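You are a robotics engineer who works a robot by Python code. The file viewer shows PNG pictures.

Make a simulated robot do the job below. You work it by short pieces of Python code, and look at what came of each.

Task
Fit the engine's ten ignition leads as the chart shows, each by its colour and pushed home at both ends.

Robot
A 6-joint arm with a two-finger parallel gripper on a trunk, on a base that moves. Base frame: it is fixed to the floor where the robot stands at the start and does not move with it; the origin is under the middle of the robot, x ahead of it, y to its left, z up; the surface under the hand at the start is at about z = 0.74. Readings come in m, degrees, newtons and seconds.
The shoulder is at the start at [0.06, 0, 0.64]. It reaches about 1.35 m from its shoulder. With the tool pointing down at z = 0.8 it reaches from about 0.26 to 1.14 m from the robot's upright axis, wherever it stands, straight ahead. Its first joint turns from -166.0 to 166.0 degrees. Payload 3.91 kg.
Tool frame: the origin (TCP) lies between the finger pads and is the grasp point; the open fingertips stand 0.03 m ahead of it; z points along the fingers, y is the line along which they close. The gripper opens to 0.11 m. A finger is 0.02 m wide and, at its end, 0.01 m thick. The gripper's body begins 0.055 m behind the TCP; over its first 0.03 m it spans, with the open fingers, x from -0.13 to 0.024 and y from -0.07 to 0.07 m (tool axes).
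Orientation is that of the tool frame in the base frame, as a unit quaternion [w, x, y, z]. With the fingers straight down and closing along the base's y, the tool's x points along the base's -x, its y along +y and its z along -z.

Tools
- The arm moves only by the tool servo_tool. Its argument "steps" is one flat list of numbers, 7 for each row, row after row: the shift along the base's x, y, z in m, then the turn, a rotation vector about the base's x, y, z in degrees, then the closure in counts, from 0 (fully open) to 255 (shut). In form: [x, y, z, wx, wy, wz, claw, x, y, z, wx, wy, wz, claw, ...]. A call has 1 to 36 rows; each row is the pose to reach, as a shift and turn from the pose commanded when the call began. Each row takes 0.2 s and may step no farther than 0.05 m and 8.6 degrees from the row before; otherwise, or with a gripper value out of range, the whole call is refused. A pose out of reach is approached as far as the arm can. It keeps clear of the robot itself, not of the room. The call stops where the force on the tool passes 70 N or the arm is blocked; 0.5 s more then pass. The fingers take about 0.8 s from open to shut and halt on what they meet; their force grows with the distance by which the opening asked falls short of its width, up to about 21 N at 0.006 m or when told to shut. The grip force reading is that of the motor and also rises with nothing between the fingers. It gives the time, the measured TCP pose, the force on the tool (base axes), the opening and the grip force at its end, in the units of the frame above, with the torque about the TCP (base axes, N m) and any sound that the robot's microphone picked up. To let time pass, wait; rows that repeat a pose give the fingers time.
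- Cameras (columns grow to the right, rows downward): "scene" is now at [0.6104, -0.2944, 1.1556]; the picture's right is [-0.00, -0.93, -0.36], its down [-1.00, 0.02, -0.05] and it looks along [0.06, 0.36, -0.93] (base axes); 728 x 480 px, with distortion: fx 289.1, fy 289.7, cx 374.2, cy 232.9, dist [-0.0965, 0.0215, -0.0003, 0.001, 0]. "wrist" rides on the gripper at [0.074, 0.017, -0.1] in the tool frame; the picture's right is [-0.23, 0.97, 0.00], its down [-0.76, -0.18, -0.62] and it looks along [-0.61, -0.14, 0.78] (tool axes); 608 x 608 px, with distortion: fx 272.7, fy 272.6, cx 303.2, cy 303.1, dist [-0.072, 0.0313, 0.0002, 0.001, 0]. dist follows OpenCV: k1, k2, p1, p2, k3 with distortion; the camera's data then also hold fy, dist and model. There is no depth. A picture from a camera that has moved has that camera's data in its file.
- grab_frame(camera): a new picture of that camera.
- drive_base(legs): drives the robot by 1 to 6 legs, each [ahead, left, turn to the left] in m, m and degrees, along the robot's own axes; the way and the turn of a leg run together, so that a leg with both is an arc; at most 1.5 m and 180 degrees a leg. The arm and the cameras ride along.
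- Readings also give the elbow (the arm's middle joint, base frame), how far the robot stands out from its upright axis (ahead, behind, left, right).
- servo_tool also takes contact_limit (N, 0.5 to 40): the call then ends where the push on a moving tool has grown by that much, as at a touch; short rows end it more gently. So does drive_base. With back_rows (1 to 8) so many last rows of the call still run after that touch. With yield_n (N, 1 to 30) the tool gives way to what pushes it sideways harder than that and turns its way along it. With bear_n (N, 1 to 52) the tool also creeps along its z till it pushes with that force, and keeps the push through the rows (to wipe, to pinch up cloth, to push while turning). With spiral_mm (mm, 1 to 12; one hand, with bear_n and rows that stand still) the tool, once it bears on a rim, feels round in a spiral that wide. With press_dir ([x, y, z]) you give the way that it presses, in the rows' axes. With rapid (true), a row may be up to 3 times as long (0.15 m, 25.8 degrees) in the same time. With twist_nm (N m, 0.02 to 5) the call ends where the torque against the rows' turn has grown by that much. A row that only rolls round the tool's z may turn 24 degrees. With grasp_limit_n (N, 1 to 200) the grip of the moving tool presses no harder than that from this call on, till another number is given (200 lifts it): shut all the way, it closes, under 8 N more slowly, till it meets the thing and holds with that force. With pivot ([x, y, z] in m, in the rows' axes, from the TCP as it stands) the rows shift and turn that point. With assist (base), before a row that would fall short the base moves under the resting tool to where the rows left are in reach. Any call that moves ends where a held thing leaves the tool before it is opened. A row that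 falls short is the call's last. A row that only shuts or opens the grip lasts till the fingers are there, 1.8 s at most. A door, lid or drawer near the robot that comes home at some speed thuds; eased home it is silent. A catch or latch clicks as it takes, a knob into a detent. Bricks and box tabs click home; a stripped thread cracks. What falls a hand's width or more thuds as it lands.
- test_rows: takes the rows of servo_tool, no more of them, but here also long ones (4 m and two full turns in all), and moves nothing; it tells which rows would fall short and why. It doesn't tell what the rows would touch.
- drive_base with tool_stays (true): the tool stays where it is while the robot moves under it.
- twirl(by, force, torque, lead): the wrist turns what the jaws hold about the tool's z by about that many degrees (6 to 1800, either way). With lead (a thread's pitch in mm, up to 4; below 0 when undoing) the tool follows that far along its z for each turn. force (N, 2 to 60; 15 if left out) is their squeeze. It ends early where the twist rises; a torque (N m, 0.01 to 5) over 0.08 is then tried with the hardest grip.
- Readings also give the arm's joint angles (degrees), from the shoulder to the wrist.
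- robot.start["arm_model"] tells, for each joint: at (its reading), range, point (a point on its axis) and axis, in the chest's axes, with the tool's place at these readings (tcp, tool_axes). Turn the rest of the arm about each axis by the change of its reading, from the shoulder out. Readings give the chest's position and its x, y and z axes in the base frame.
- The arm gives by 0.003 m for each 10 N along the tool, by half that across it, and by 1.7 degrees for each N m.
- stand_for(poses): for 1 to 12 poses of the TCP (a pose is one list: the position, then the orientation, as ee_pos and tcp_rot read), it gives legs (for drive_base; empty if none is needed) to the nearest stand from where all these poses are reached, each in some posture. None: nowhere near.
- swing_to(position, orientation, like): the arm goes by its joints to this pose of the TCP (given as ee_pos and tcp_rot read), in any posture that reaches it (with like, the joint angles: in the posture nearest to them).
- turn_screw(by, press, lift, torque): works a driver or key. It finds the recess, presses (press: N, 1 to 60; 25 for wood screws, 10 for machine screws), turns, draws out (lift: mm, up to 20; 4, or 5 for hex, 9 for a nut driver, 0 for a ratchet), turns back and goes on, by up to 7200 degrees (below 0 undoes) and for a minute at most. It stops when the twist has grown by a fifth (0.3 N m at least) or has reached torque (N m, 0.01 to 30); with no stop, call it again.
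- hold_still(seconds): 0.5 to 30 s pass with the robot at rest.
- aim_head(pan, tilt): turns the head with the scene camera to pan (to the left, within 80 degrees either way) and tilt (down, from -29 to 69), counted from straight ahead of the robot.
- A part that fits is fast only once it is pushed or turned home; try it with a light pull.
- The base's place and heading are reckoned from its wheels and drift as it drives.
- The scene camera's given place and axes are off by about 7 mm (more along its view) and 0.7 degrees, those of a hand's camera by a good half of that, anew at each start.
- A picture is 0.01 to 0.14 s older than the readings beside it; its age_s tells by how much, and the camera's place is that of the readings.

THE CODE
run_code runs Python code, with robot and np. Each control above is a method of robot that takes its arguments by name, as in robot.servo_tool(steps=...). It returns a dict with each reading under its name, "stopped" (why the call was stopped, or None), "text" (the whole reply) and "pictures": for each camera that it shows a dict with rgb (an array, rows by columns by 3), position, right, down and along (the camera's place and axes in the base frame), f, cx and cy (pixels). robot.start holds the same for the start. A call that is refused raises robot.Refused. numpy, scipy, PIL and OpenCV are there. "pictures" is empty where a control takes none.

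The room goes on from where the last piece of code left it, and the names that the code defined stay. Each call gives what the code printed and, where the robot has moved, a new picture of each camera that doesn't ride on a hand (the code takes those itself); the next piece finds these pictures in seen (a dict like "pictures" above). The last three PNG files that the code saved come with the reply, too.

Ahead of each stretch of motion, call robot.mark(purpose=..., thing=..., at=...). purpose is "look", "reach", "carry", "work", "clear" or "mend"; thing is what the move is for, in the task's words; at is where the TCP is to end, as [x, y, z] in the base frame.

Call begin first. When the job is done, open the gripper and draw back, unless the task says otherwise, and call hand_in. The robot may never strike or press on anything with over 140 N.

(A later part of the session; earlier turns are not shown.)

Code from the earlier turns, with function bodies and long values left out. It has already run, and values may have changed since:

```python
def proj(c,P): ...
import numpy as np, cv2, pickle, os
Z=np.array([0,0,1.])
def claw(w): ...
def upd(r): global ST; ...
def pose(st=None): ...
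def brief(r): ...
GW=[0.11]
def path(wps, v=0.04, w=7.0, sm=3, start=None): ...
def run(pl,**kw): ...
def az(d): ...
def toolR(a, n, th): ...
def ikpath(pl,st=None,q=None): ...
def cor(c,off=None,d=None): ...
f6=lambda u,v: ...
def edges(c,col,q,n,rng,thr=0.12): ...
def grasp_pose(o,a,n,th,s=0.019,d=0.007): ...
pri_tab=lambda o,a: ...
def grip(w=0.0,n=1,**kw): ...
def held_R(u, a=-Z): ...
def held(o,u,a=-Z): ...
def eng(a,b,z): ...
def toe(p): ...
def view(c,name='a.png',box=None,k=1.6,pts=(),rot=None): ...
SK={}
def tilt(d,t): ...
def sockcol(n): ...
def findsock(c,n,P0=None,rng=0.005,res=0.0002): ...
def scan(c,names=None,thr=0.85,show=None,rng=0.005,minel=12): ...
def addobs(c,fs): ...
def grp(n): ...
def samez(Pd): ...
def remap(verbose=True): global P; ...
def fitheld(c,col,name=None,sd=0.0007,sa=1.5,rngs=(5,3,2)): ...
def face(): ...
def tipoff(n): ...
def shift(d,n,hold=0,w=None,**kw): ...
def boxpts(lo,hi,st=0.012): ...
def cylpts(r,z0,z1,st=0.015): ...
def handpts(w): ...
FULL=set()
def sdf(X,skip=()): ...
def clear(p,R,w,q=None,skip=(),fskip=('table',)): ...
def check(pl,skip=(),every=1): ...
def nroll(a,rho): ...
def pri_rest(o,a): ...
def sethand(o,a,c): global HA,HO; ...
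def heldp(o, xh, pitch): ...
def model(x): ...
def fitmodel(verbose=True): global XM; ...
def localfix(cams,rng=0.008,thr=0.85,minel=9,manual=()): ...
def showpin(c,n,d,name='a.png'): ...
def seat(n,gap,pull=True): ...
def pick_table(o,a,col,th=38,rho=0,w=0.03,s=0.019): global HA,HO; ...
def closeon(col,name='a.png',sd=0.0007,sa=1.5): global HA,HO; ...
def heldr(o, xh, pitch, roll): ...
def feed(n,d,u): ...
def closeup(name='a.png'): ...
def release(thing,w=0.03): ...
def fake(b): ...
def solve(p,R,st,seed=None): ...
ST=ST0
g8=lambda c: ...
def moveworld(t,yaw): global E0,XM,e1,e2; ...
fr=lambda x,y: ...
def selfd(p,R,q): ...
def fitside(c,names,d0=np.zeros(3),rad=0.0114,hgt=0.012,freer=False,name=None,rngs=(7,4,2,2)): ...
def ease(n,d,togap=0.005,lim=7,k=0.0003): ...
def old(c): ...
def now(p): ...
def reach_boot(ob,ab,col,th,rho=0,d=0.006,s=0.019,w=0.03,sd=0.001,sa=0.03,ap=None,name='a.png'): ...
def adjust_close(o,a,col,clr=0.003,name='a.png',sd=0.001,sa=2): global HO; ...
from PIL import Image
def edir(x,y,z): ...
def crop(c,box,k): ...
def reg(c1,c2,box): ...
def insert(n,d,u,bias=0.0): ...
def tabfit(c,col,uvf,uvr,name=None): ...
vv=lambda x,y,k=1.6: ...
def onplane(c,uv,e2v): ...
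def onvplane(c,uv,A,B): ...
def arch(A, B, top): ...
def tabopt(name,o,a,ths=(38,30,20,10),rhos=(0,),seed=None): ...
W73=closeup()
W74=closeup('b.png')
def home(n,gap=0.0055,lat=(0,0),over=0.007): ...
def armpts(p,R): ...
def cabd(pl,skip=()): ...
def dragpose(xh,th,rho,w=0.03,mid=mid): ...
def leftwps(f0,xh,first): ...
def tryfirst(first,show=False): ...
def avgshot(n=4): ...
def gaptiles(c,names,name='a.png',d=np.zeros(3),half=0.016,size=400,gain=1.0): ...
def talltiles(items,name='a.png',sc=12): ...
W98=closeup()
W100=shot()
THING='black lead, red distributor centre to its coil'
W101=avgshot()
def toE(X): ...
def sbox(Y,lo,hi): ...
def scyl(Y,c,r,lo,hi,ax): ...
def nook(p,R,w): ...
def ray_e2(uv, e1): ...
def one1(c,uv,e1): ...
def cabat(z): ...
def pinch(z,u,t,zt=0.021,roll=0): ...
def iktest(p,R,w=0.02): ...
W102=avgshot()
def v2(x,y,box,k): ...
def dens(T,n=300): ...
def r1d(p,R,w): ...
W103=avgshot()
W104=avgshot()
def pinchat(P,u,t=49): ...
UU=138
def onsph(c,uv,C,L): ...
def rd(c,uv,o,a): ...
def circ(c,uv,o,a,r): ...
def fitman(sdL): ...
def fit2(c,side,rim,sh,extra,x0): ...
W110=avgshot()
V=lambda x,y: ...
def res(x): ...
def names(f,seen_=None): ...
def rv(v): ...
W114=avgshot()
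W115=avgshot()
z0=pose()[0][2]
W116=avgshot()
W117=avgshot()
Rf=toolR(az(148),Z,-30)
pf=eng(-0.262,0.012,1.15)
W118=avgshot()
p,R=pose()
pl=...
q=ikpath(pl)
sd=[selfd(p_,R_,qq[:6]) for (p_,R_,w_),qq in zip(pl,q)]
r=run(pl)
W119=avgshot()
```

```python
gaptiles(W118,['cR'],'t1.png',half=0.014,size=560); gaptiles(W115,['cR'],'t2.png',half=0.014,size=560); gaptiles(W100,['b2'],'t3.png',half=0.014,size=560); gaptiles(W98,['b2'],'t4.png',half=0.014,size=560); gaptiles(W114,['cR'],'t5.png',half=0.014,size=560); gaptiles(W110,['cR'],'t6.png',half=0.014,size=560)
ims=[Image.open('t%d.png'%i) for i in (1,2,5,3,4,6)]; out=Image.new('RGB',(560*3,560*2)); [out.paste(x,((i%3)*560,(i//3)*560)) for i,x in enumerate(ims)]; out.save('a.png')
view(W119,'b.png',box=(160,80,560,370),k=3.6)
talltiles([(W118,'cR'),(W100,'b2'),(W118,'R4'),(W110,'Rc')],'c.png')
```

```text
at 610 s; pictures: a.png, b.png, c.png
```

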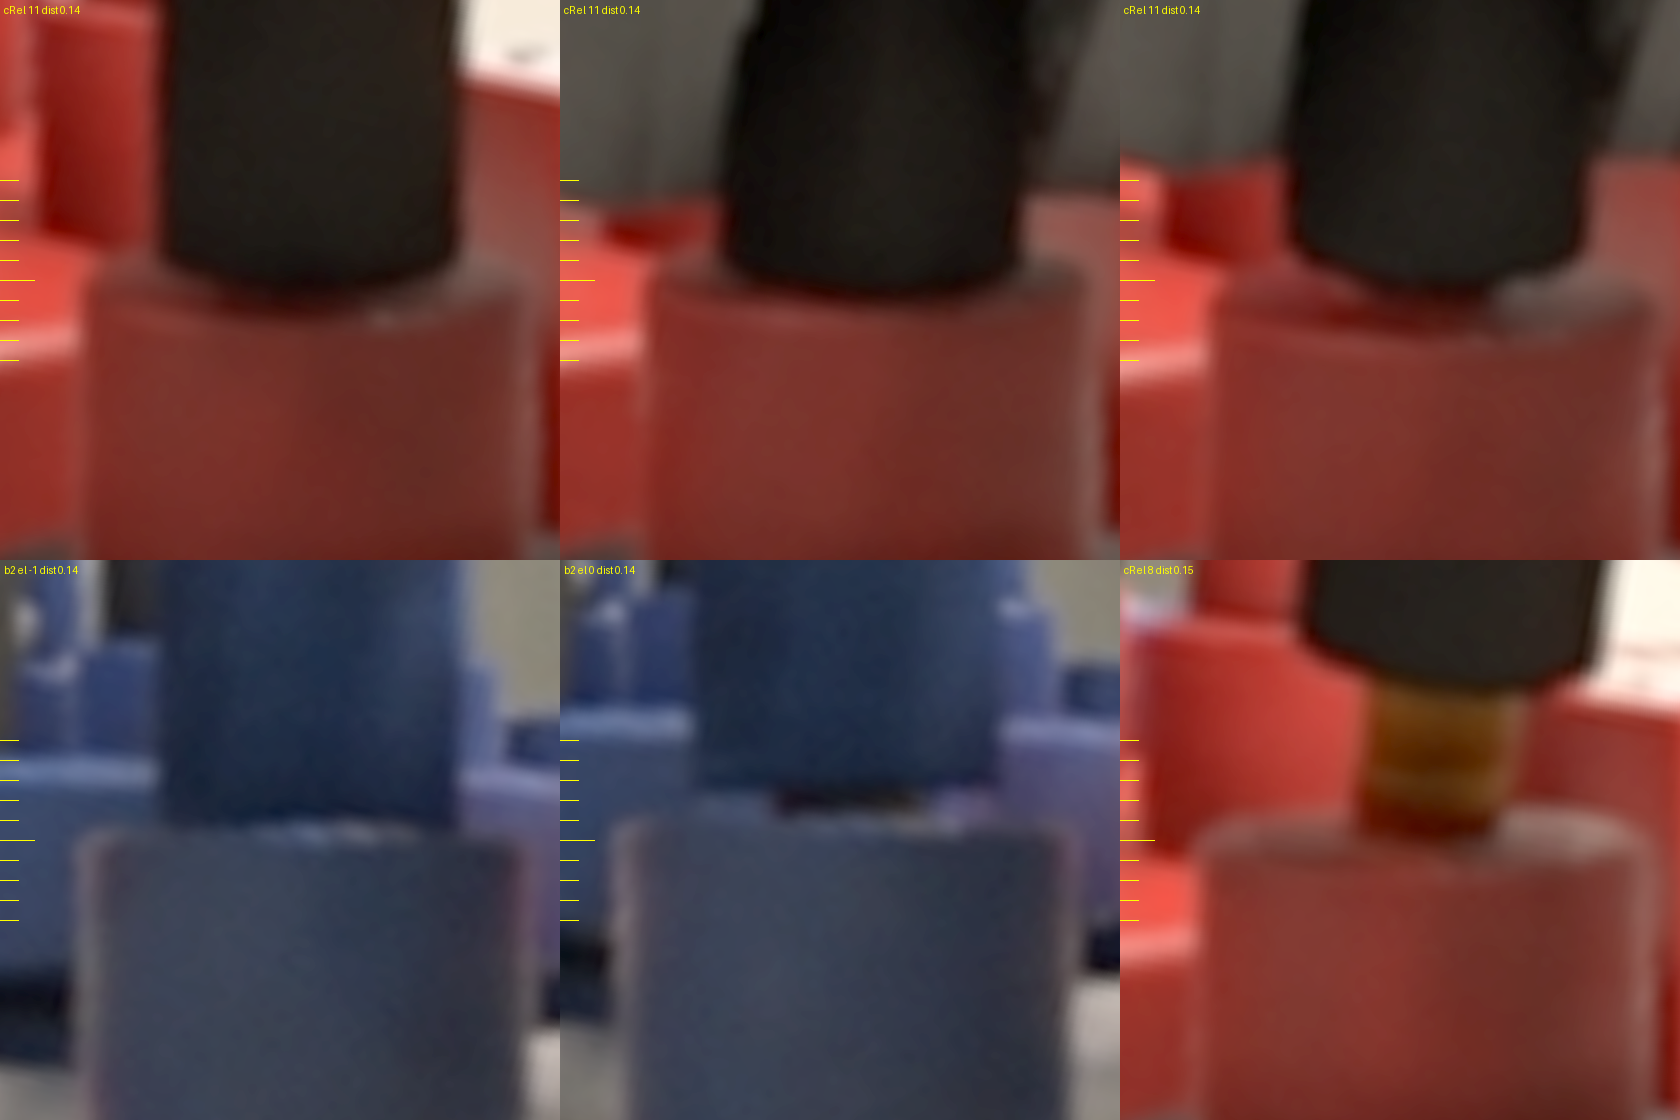

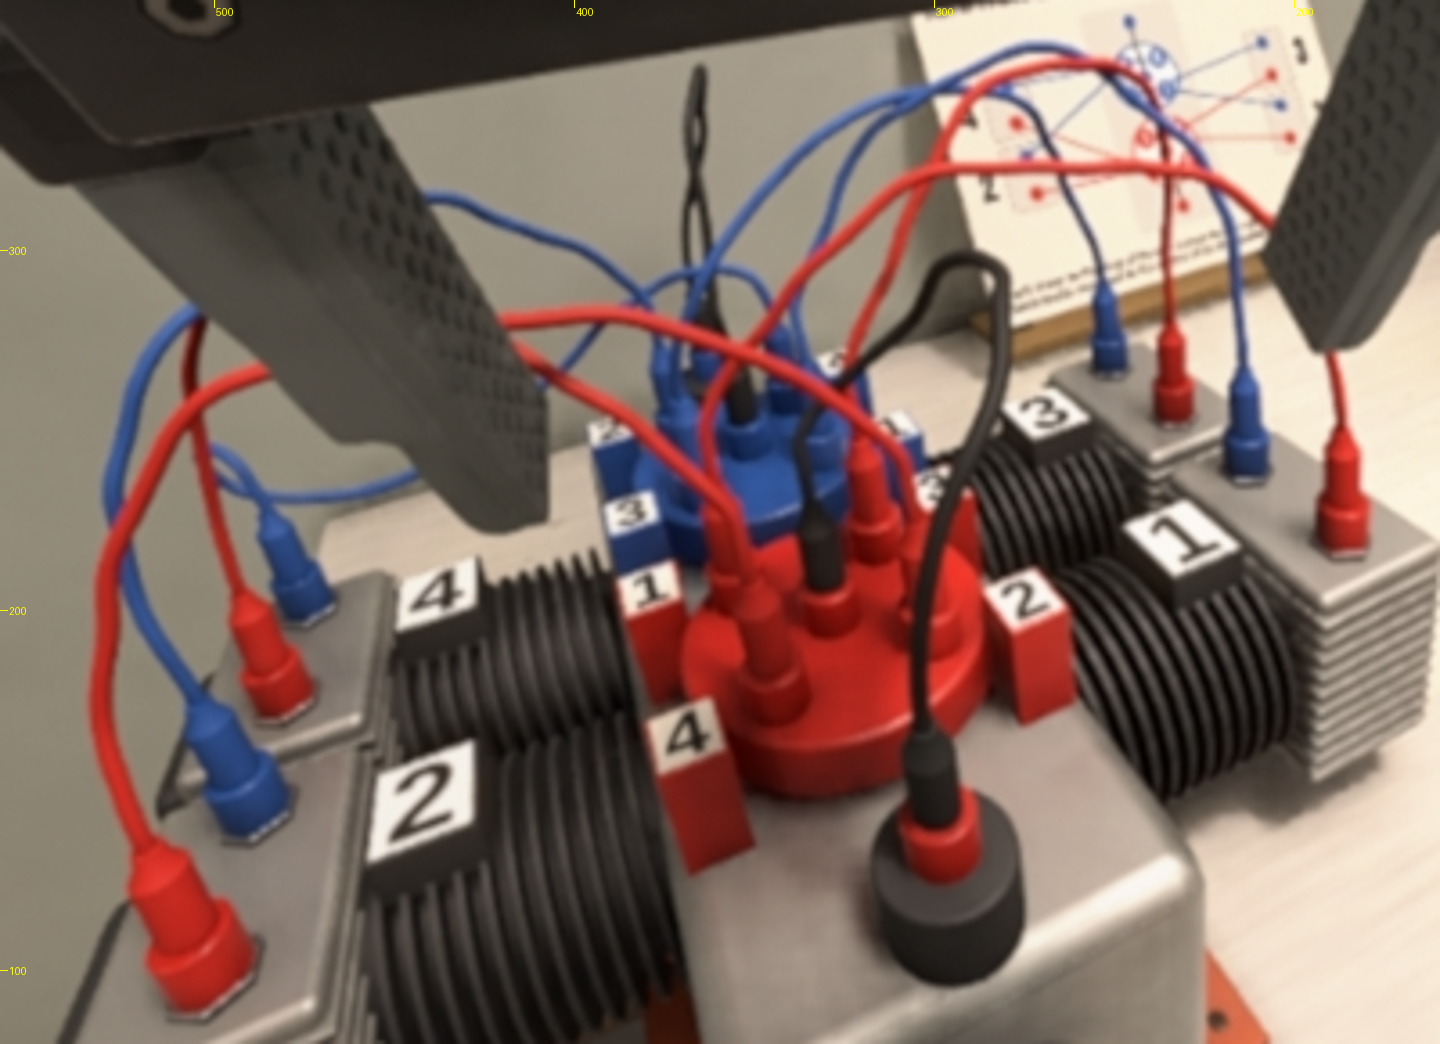

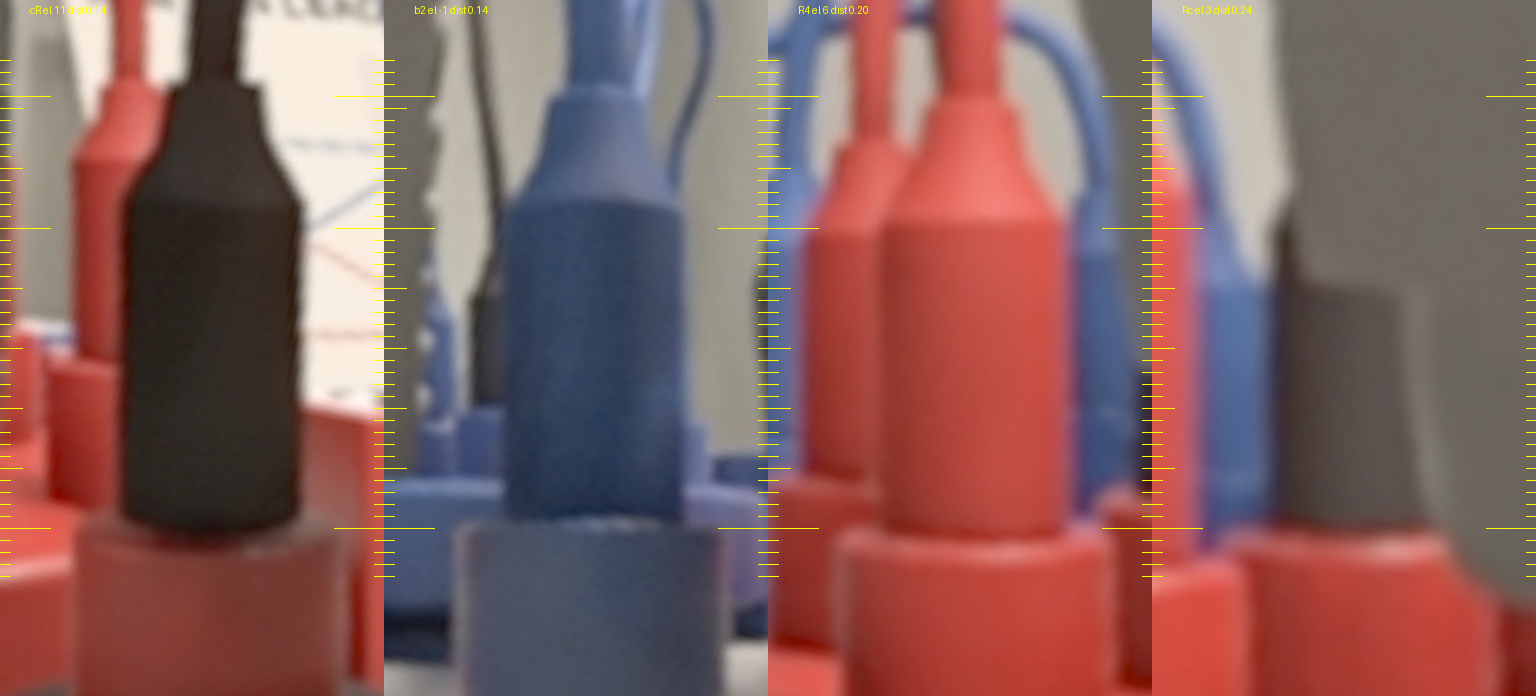

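```python
talltiles([(W118,'r1'),(W118,'b1'),(W118,'r3'),(W118,'b3'),(W102,'r1'),(W110,'R2'),(W118,'R2'),(W118,'Rc')],'a.png',sc=10)
talltiles([(W119,n) for n in ['r2','b2','r4','b4','Rc','Bc','R3','cR']],'b.png',sc=10)
print(sorted(FULL),len(FULL)); print(ST['ft_force'],toe(pose()[0]))
```

```text
['B1', 'B2', 'B3', 'B4', 'Bc', 'R1', 'R2', 'R3', 'R4', 'Rc', 'b1', 'b2', 'b3', 'b4', 'cB', 'cR', 'r1', 'r2', 'r3', 'r4'] 20
[0.1, 0.2, 0.3] [-0.2618  0.0141  1.1497]
at 610 s; pictures: a.png, b.png
```

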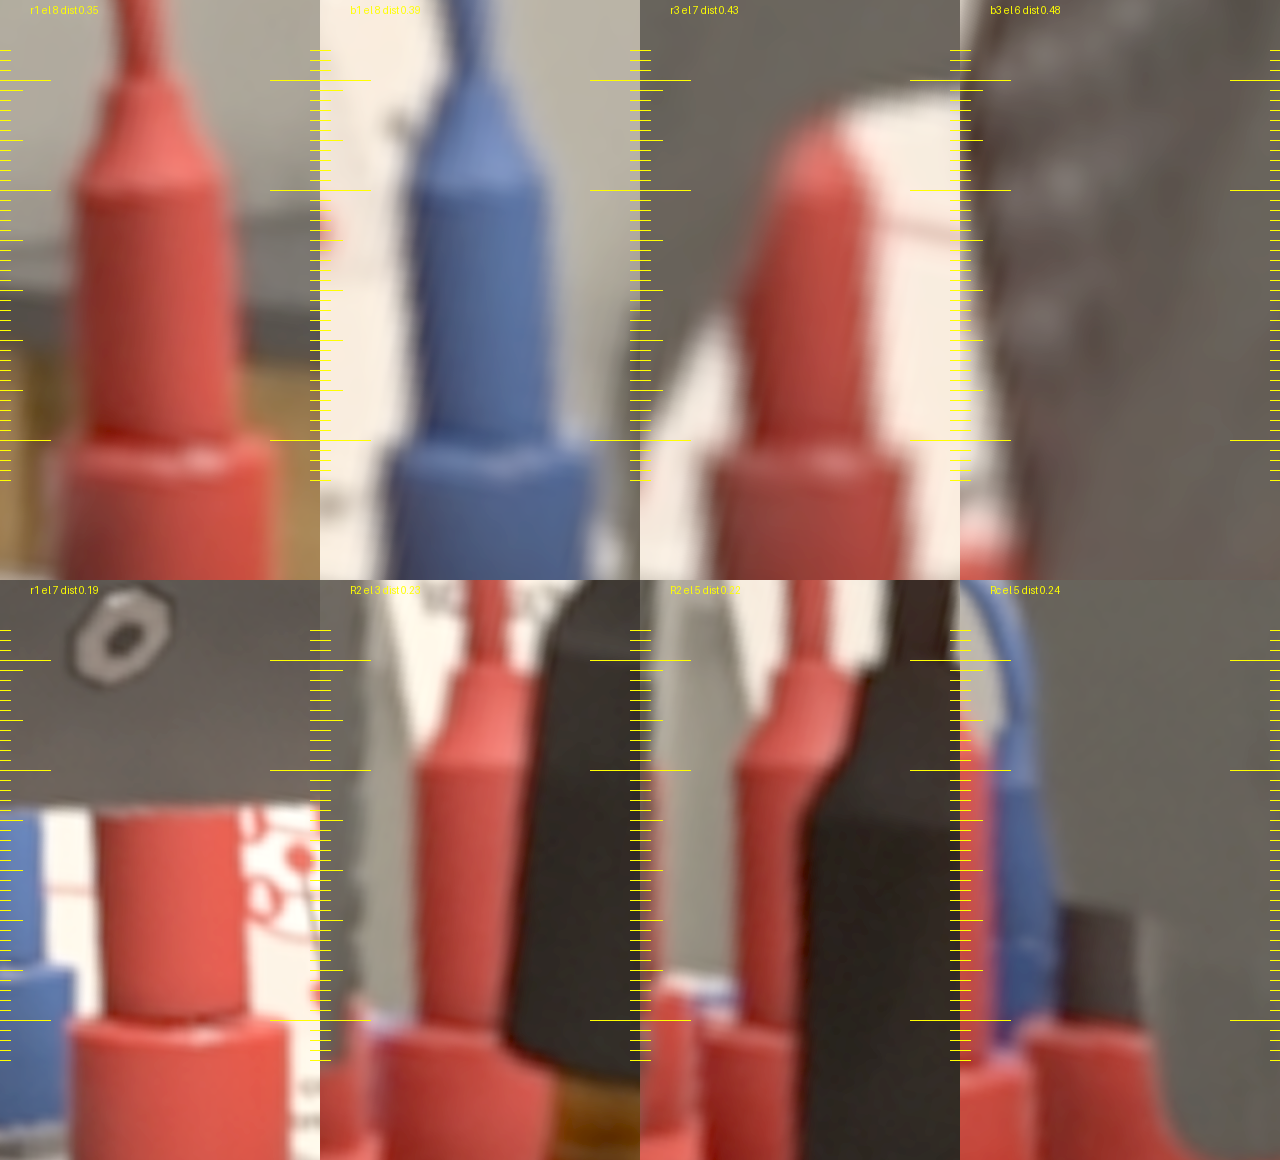

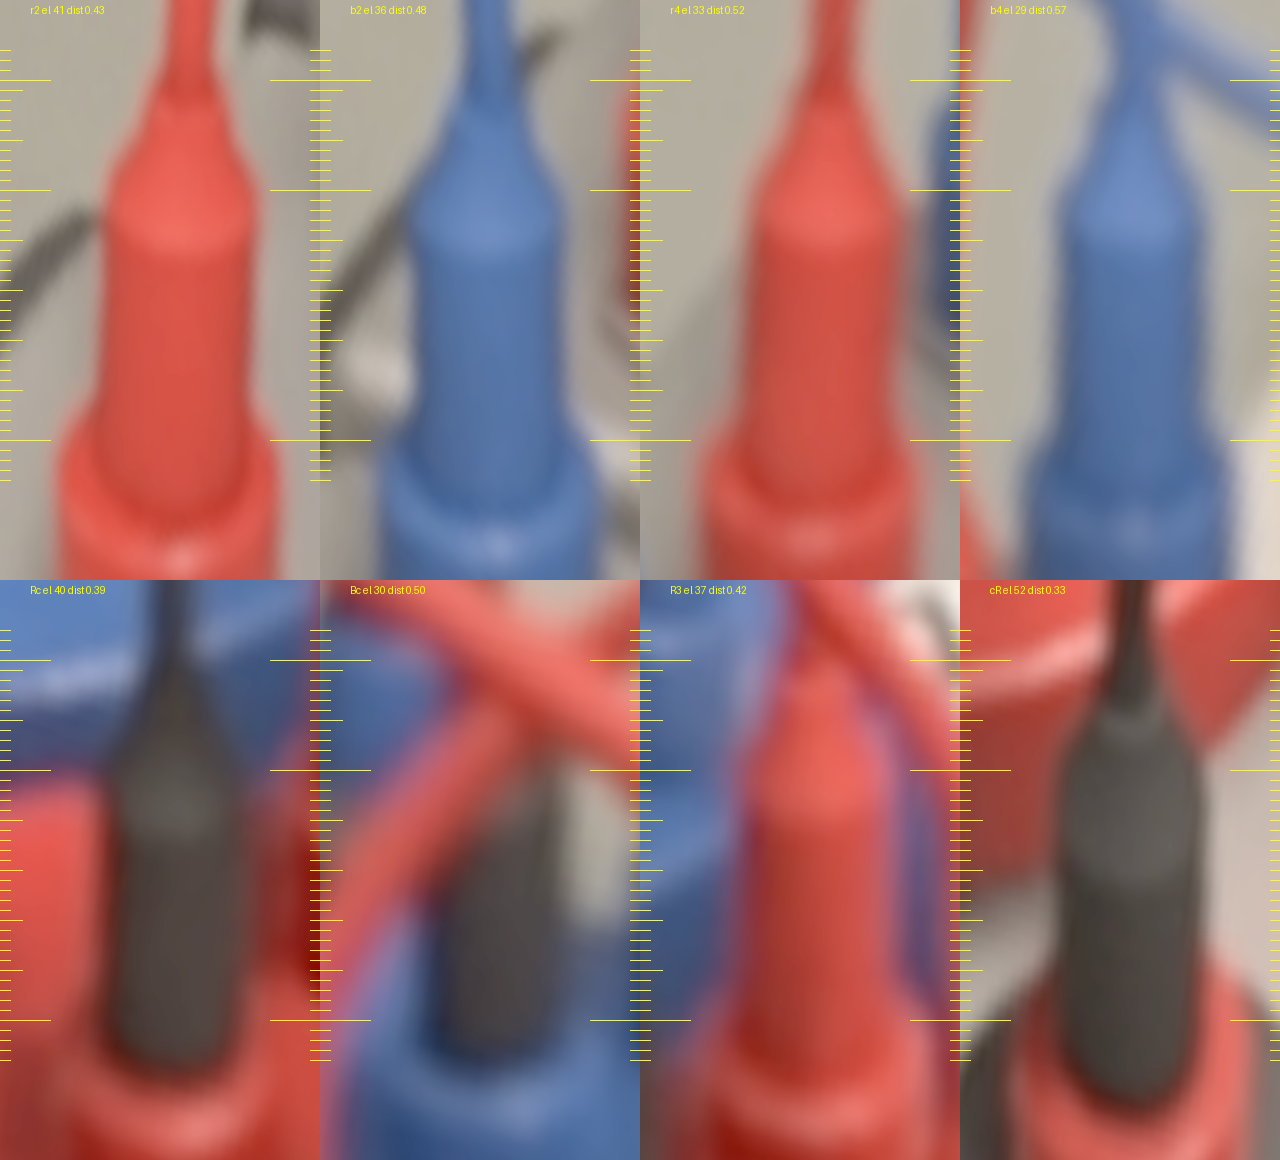

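```python
for i,c in enumerate([W101,W102,W103,W104,W110,W118]): gaptiles(c,['r1'],'t%d.png'%i,half=0.015,size=480)
ims=[Image.open('t%d.png'%i) for i in range(6)]; out=Image.new('RGB',(480*3,480*2)); [out.paste(x,((i%3)*480,(i//3)*480)) for i,x in enumerate(ims)]; out.save('a.png'); out.save('a.png')
```

```text
at 610 s; pictures: t4.png, t5.png, a.png
```

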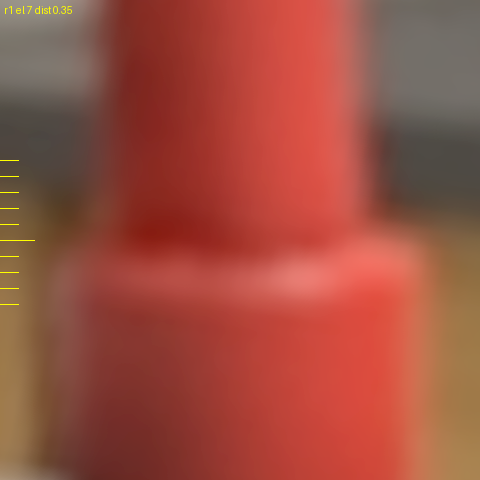

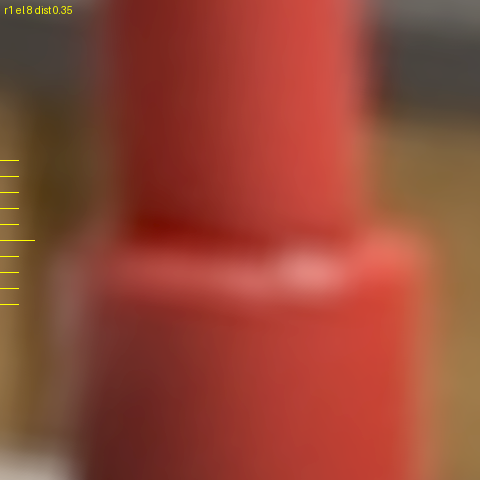

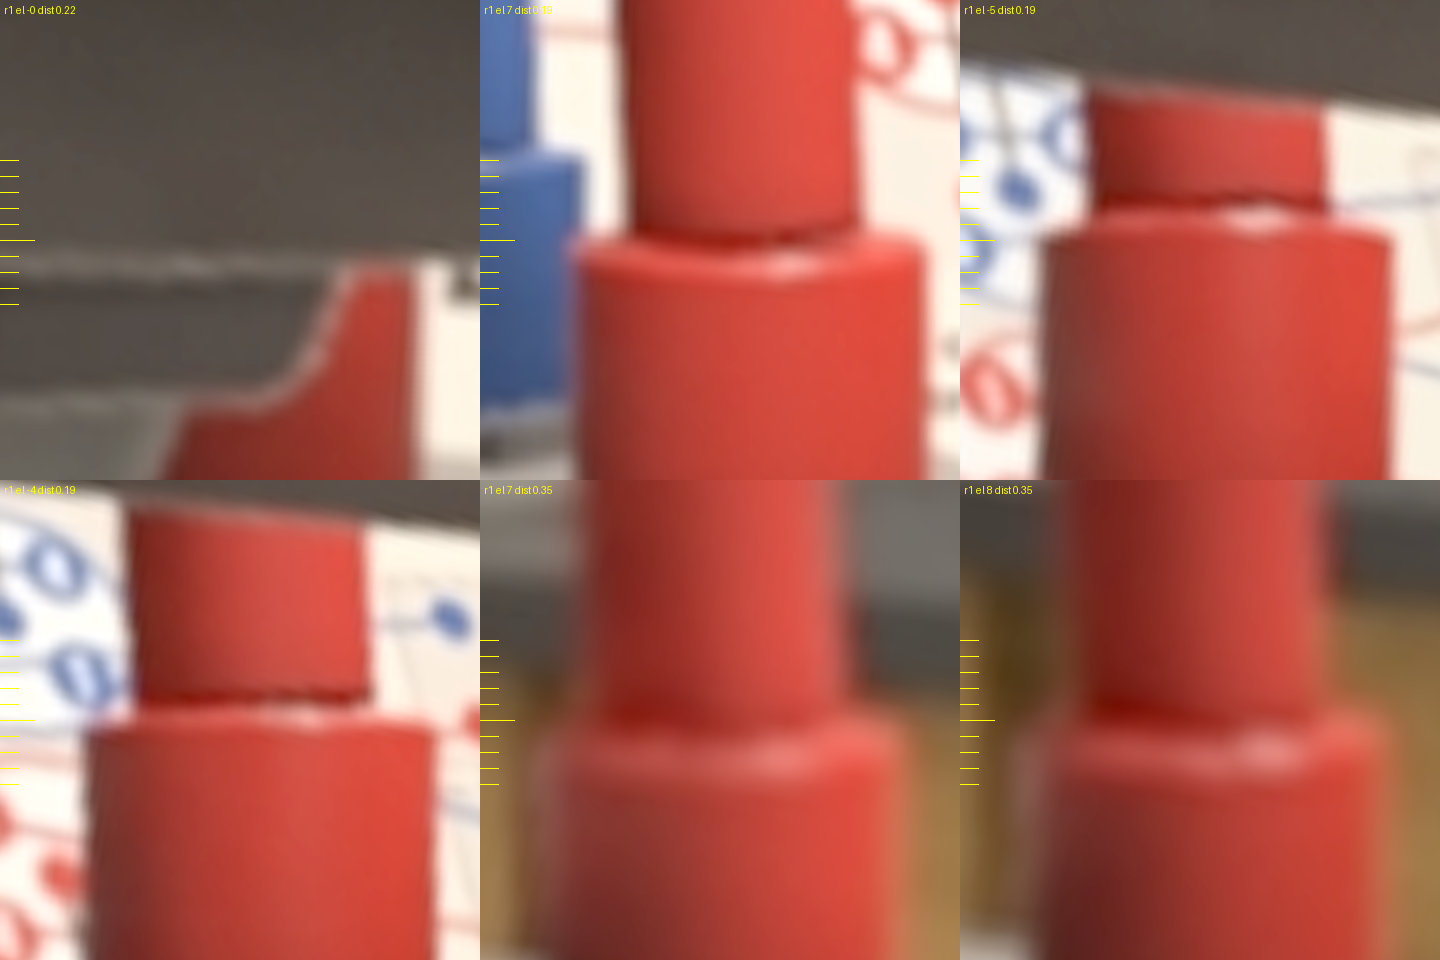

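```python
cand=[]
for i in range(60,120):
    c=globals().get('W%d'%i)
    if not isinstance(c,dict): continue
    cc=cor(c); v=SK['r1']-cc['position']; dist=np.linalg.norm(v); el=-np.degrees(np.arcsin(v[2]/dist)); uv=proj(cc,SK['r1'])
    if v@cc['along']>0.05 and 0<uv[0]<608 and 0<uv[1]<390 and dist<0.4: cand.append(i); print(i,round(dist,2),round(el),np.round(uv))
```

```text
64 0.15 7 [607. 167.]
69 0.23 17 [364. 324.]
72 0.15 17 [274. 148.]
73 0.14 -4 [296. 242.]
74 0.14 -3 [296. 243.]
76 0.3 34 [ 82. 236.]
101 0.22 0 [196. 384.]
102 0.19 7 [155. 353.]
103 0.19 -5 [153. 373.]
104 0.19 -4 [142. 367.]
105 0.4 30 [144. 177.]
106 0.39 28 [139. 190.]
107 0.38 26 [141. 200.]
108 0.39 21 [140. 179.]
109 0.39 22 [136. 175.]
110 0.35 7 [157. 257.]
111 0.35 8 [153. 253.]
112 0.35 10 [157. 270.]
113 0.35 9 [156. 270.]
114 0.35 8 [158. 273.]
115 0.35 8 [157. 276.]
116 0.35 8 [158. 277.]
117 0.35 8 [158. 277.]
118 0.35 8 [157. 273.]
at 610 s; pictures: none, as the robot has not moved
```

```python
L=[W73,W74,W102,W103,W104,W100]
for i,c in enumerate(L): gaptiles(c,['r1' if c is not W100 else 'b2'],'t%d.png'%i,half=0.014,size=560)
ims=[Image.open('t%d.png'%i) for i in range(6)]; out=Image.new('RGB',(560*3,560*2)); [out.paste(x,((i%3)*560,(i//3)*560)) for i,x in enumerate(ims)]; out.save('a.png')
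talltiles([(W73,'r1'),(W74,'r1'),(W118,'r1'),(W110,'r1')],'b.png')
talltiles([(W118,'b1'),(W110,'b1'),(W110,'r3'),(W102,'b1')],'c.png')
```

```text
at 610 s; pictures: a.png, b.png, c.png
```

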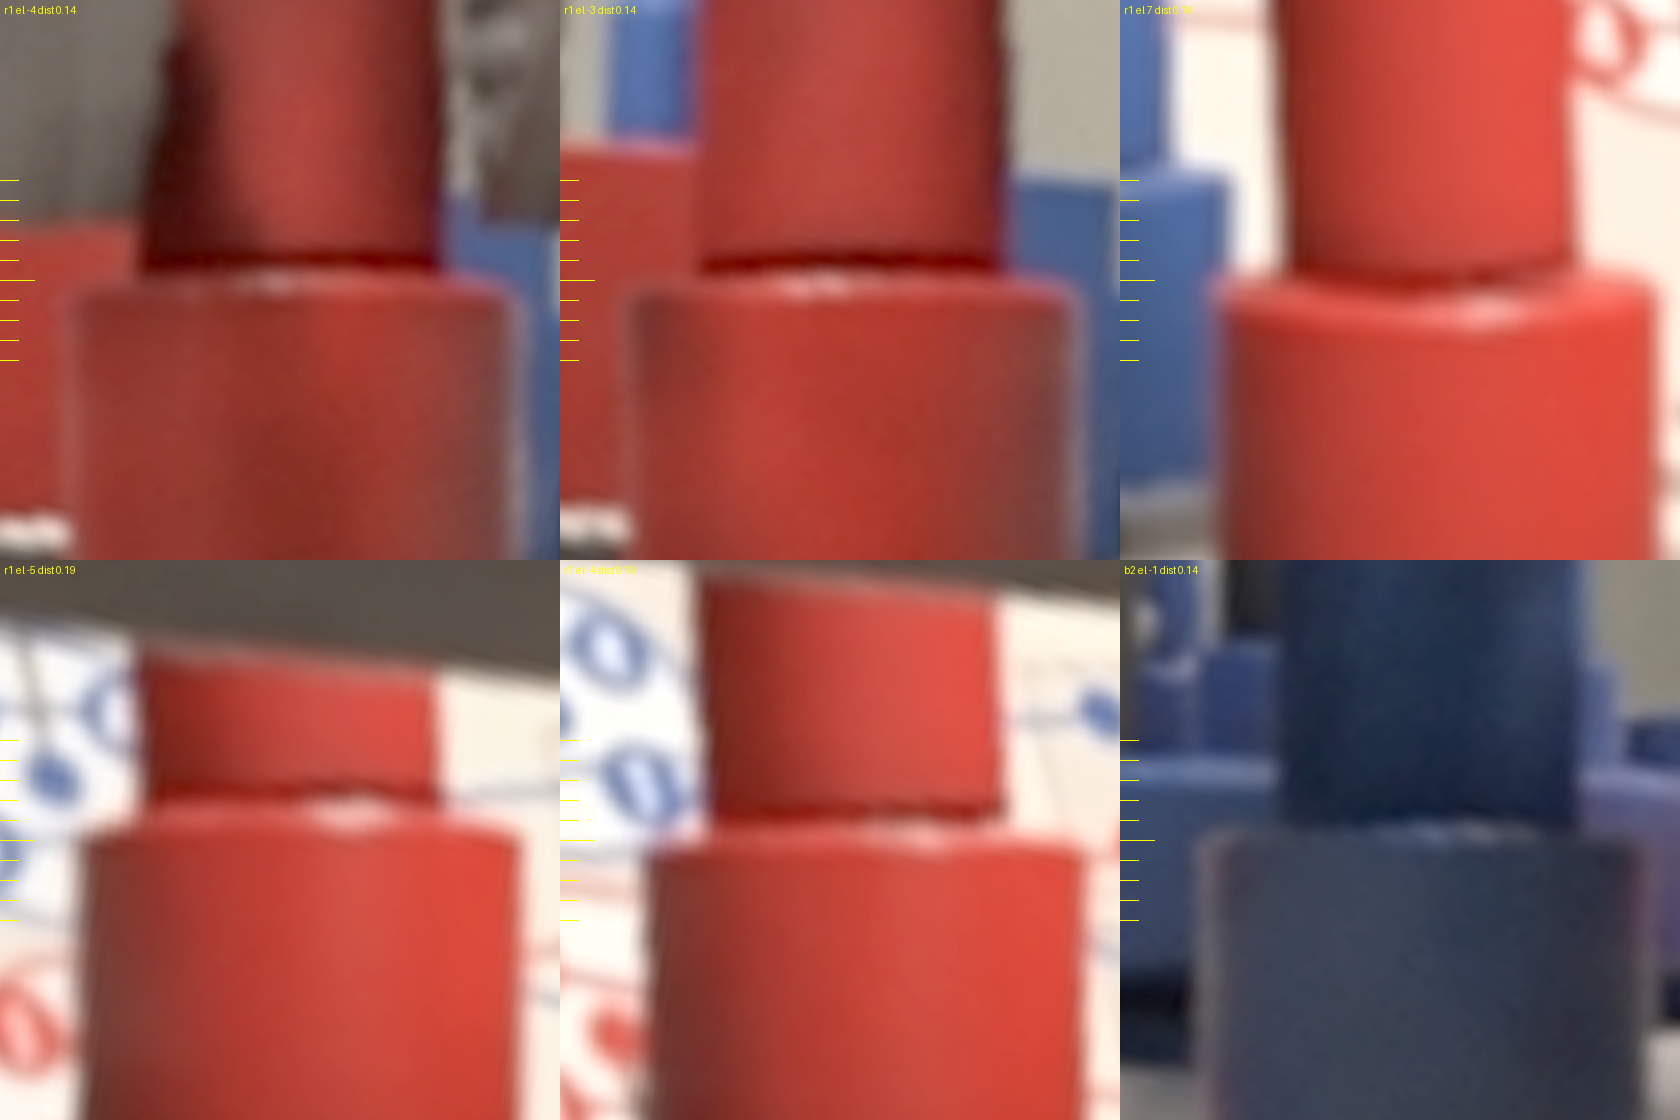

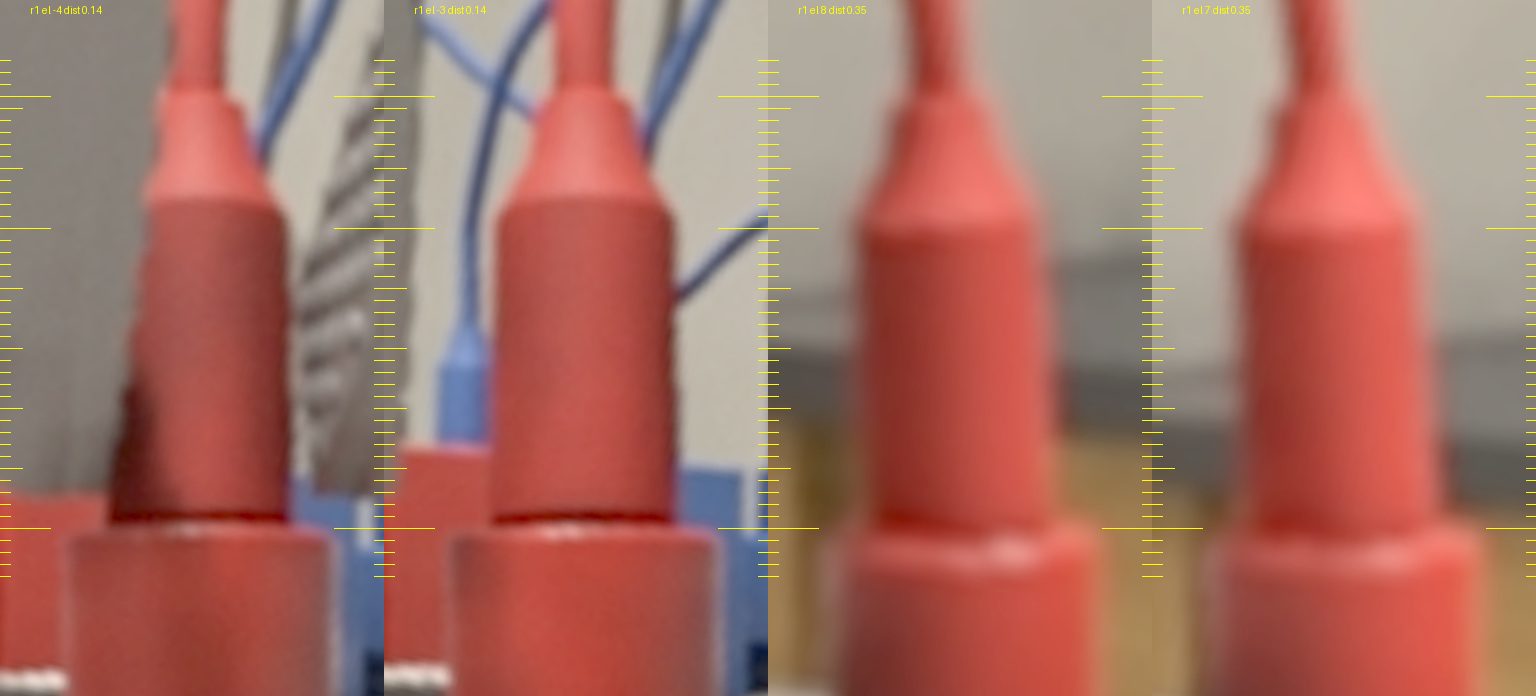

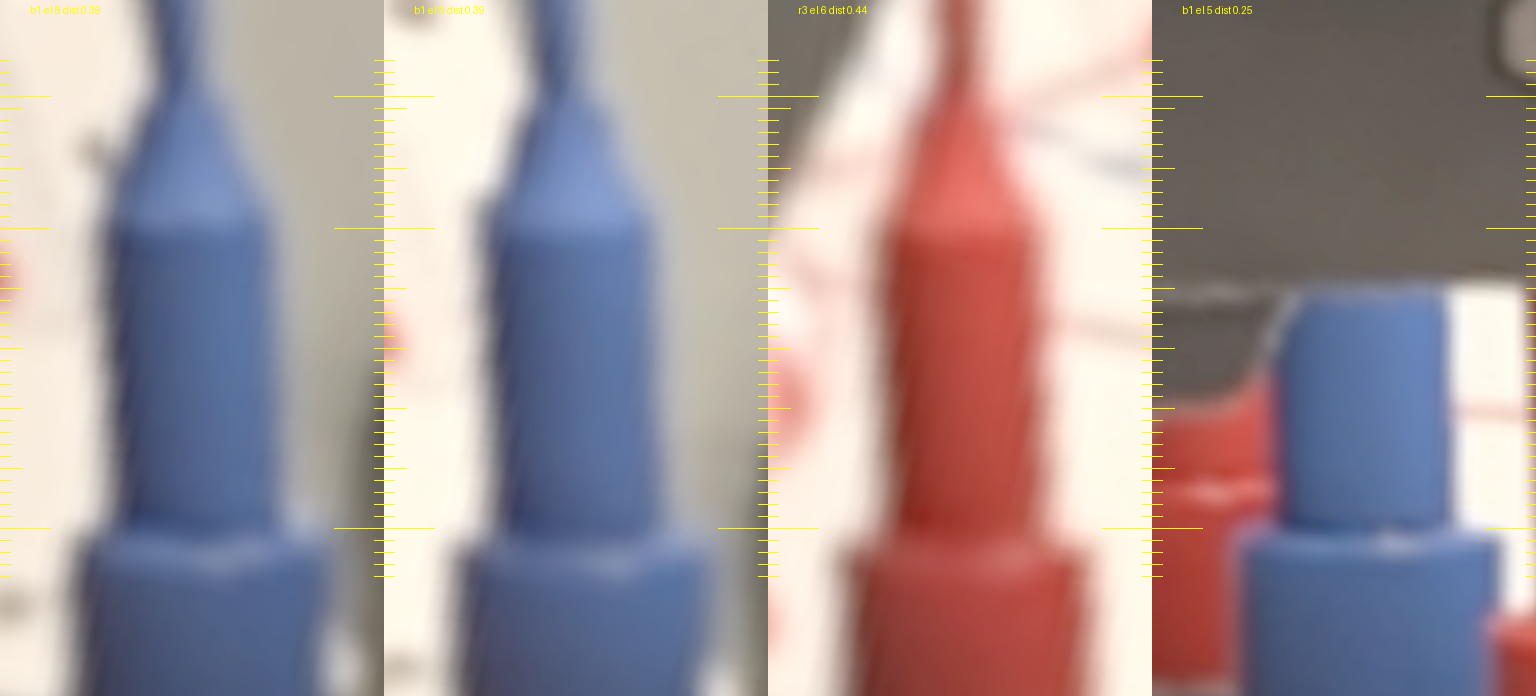

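Request:
hand_in()

```text
Handed in.
```

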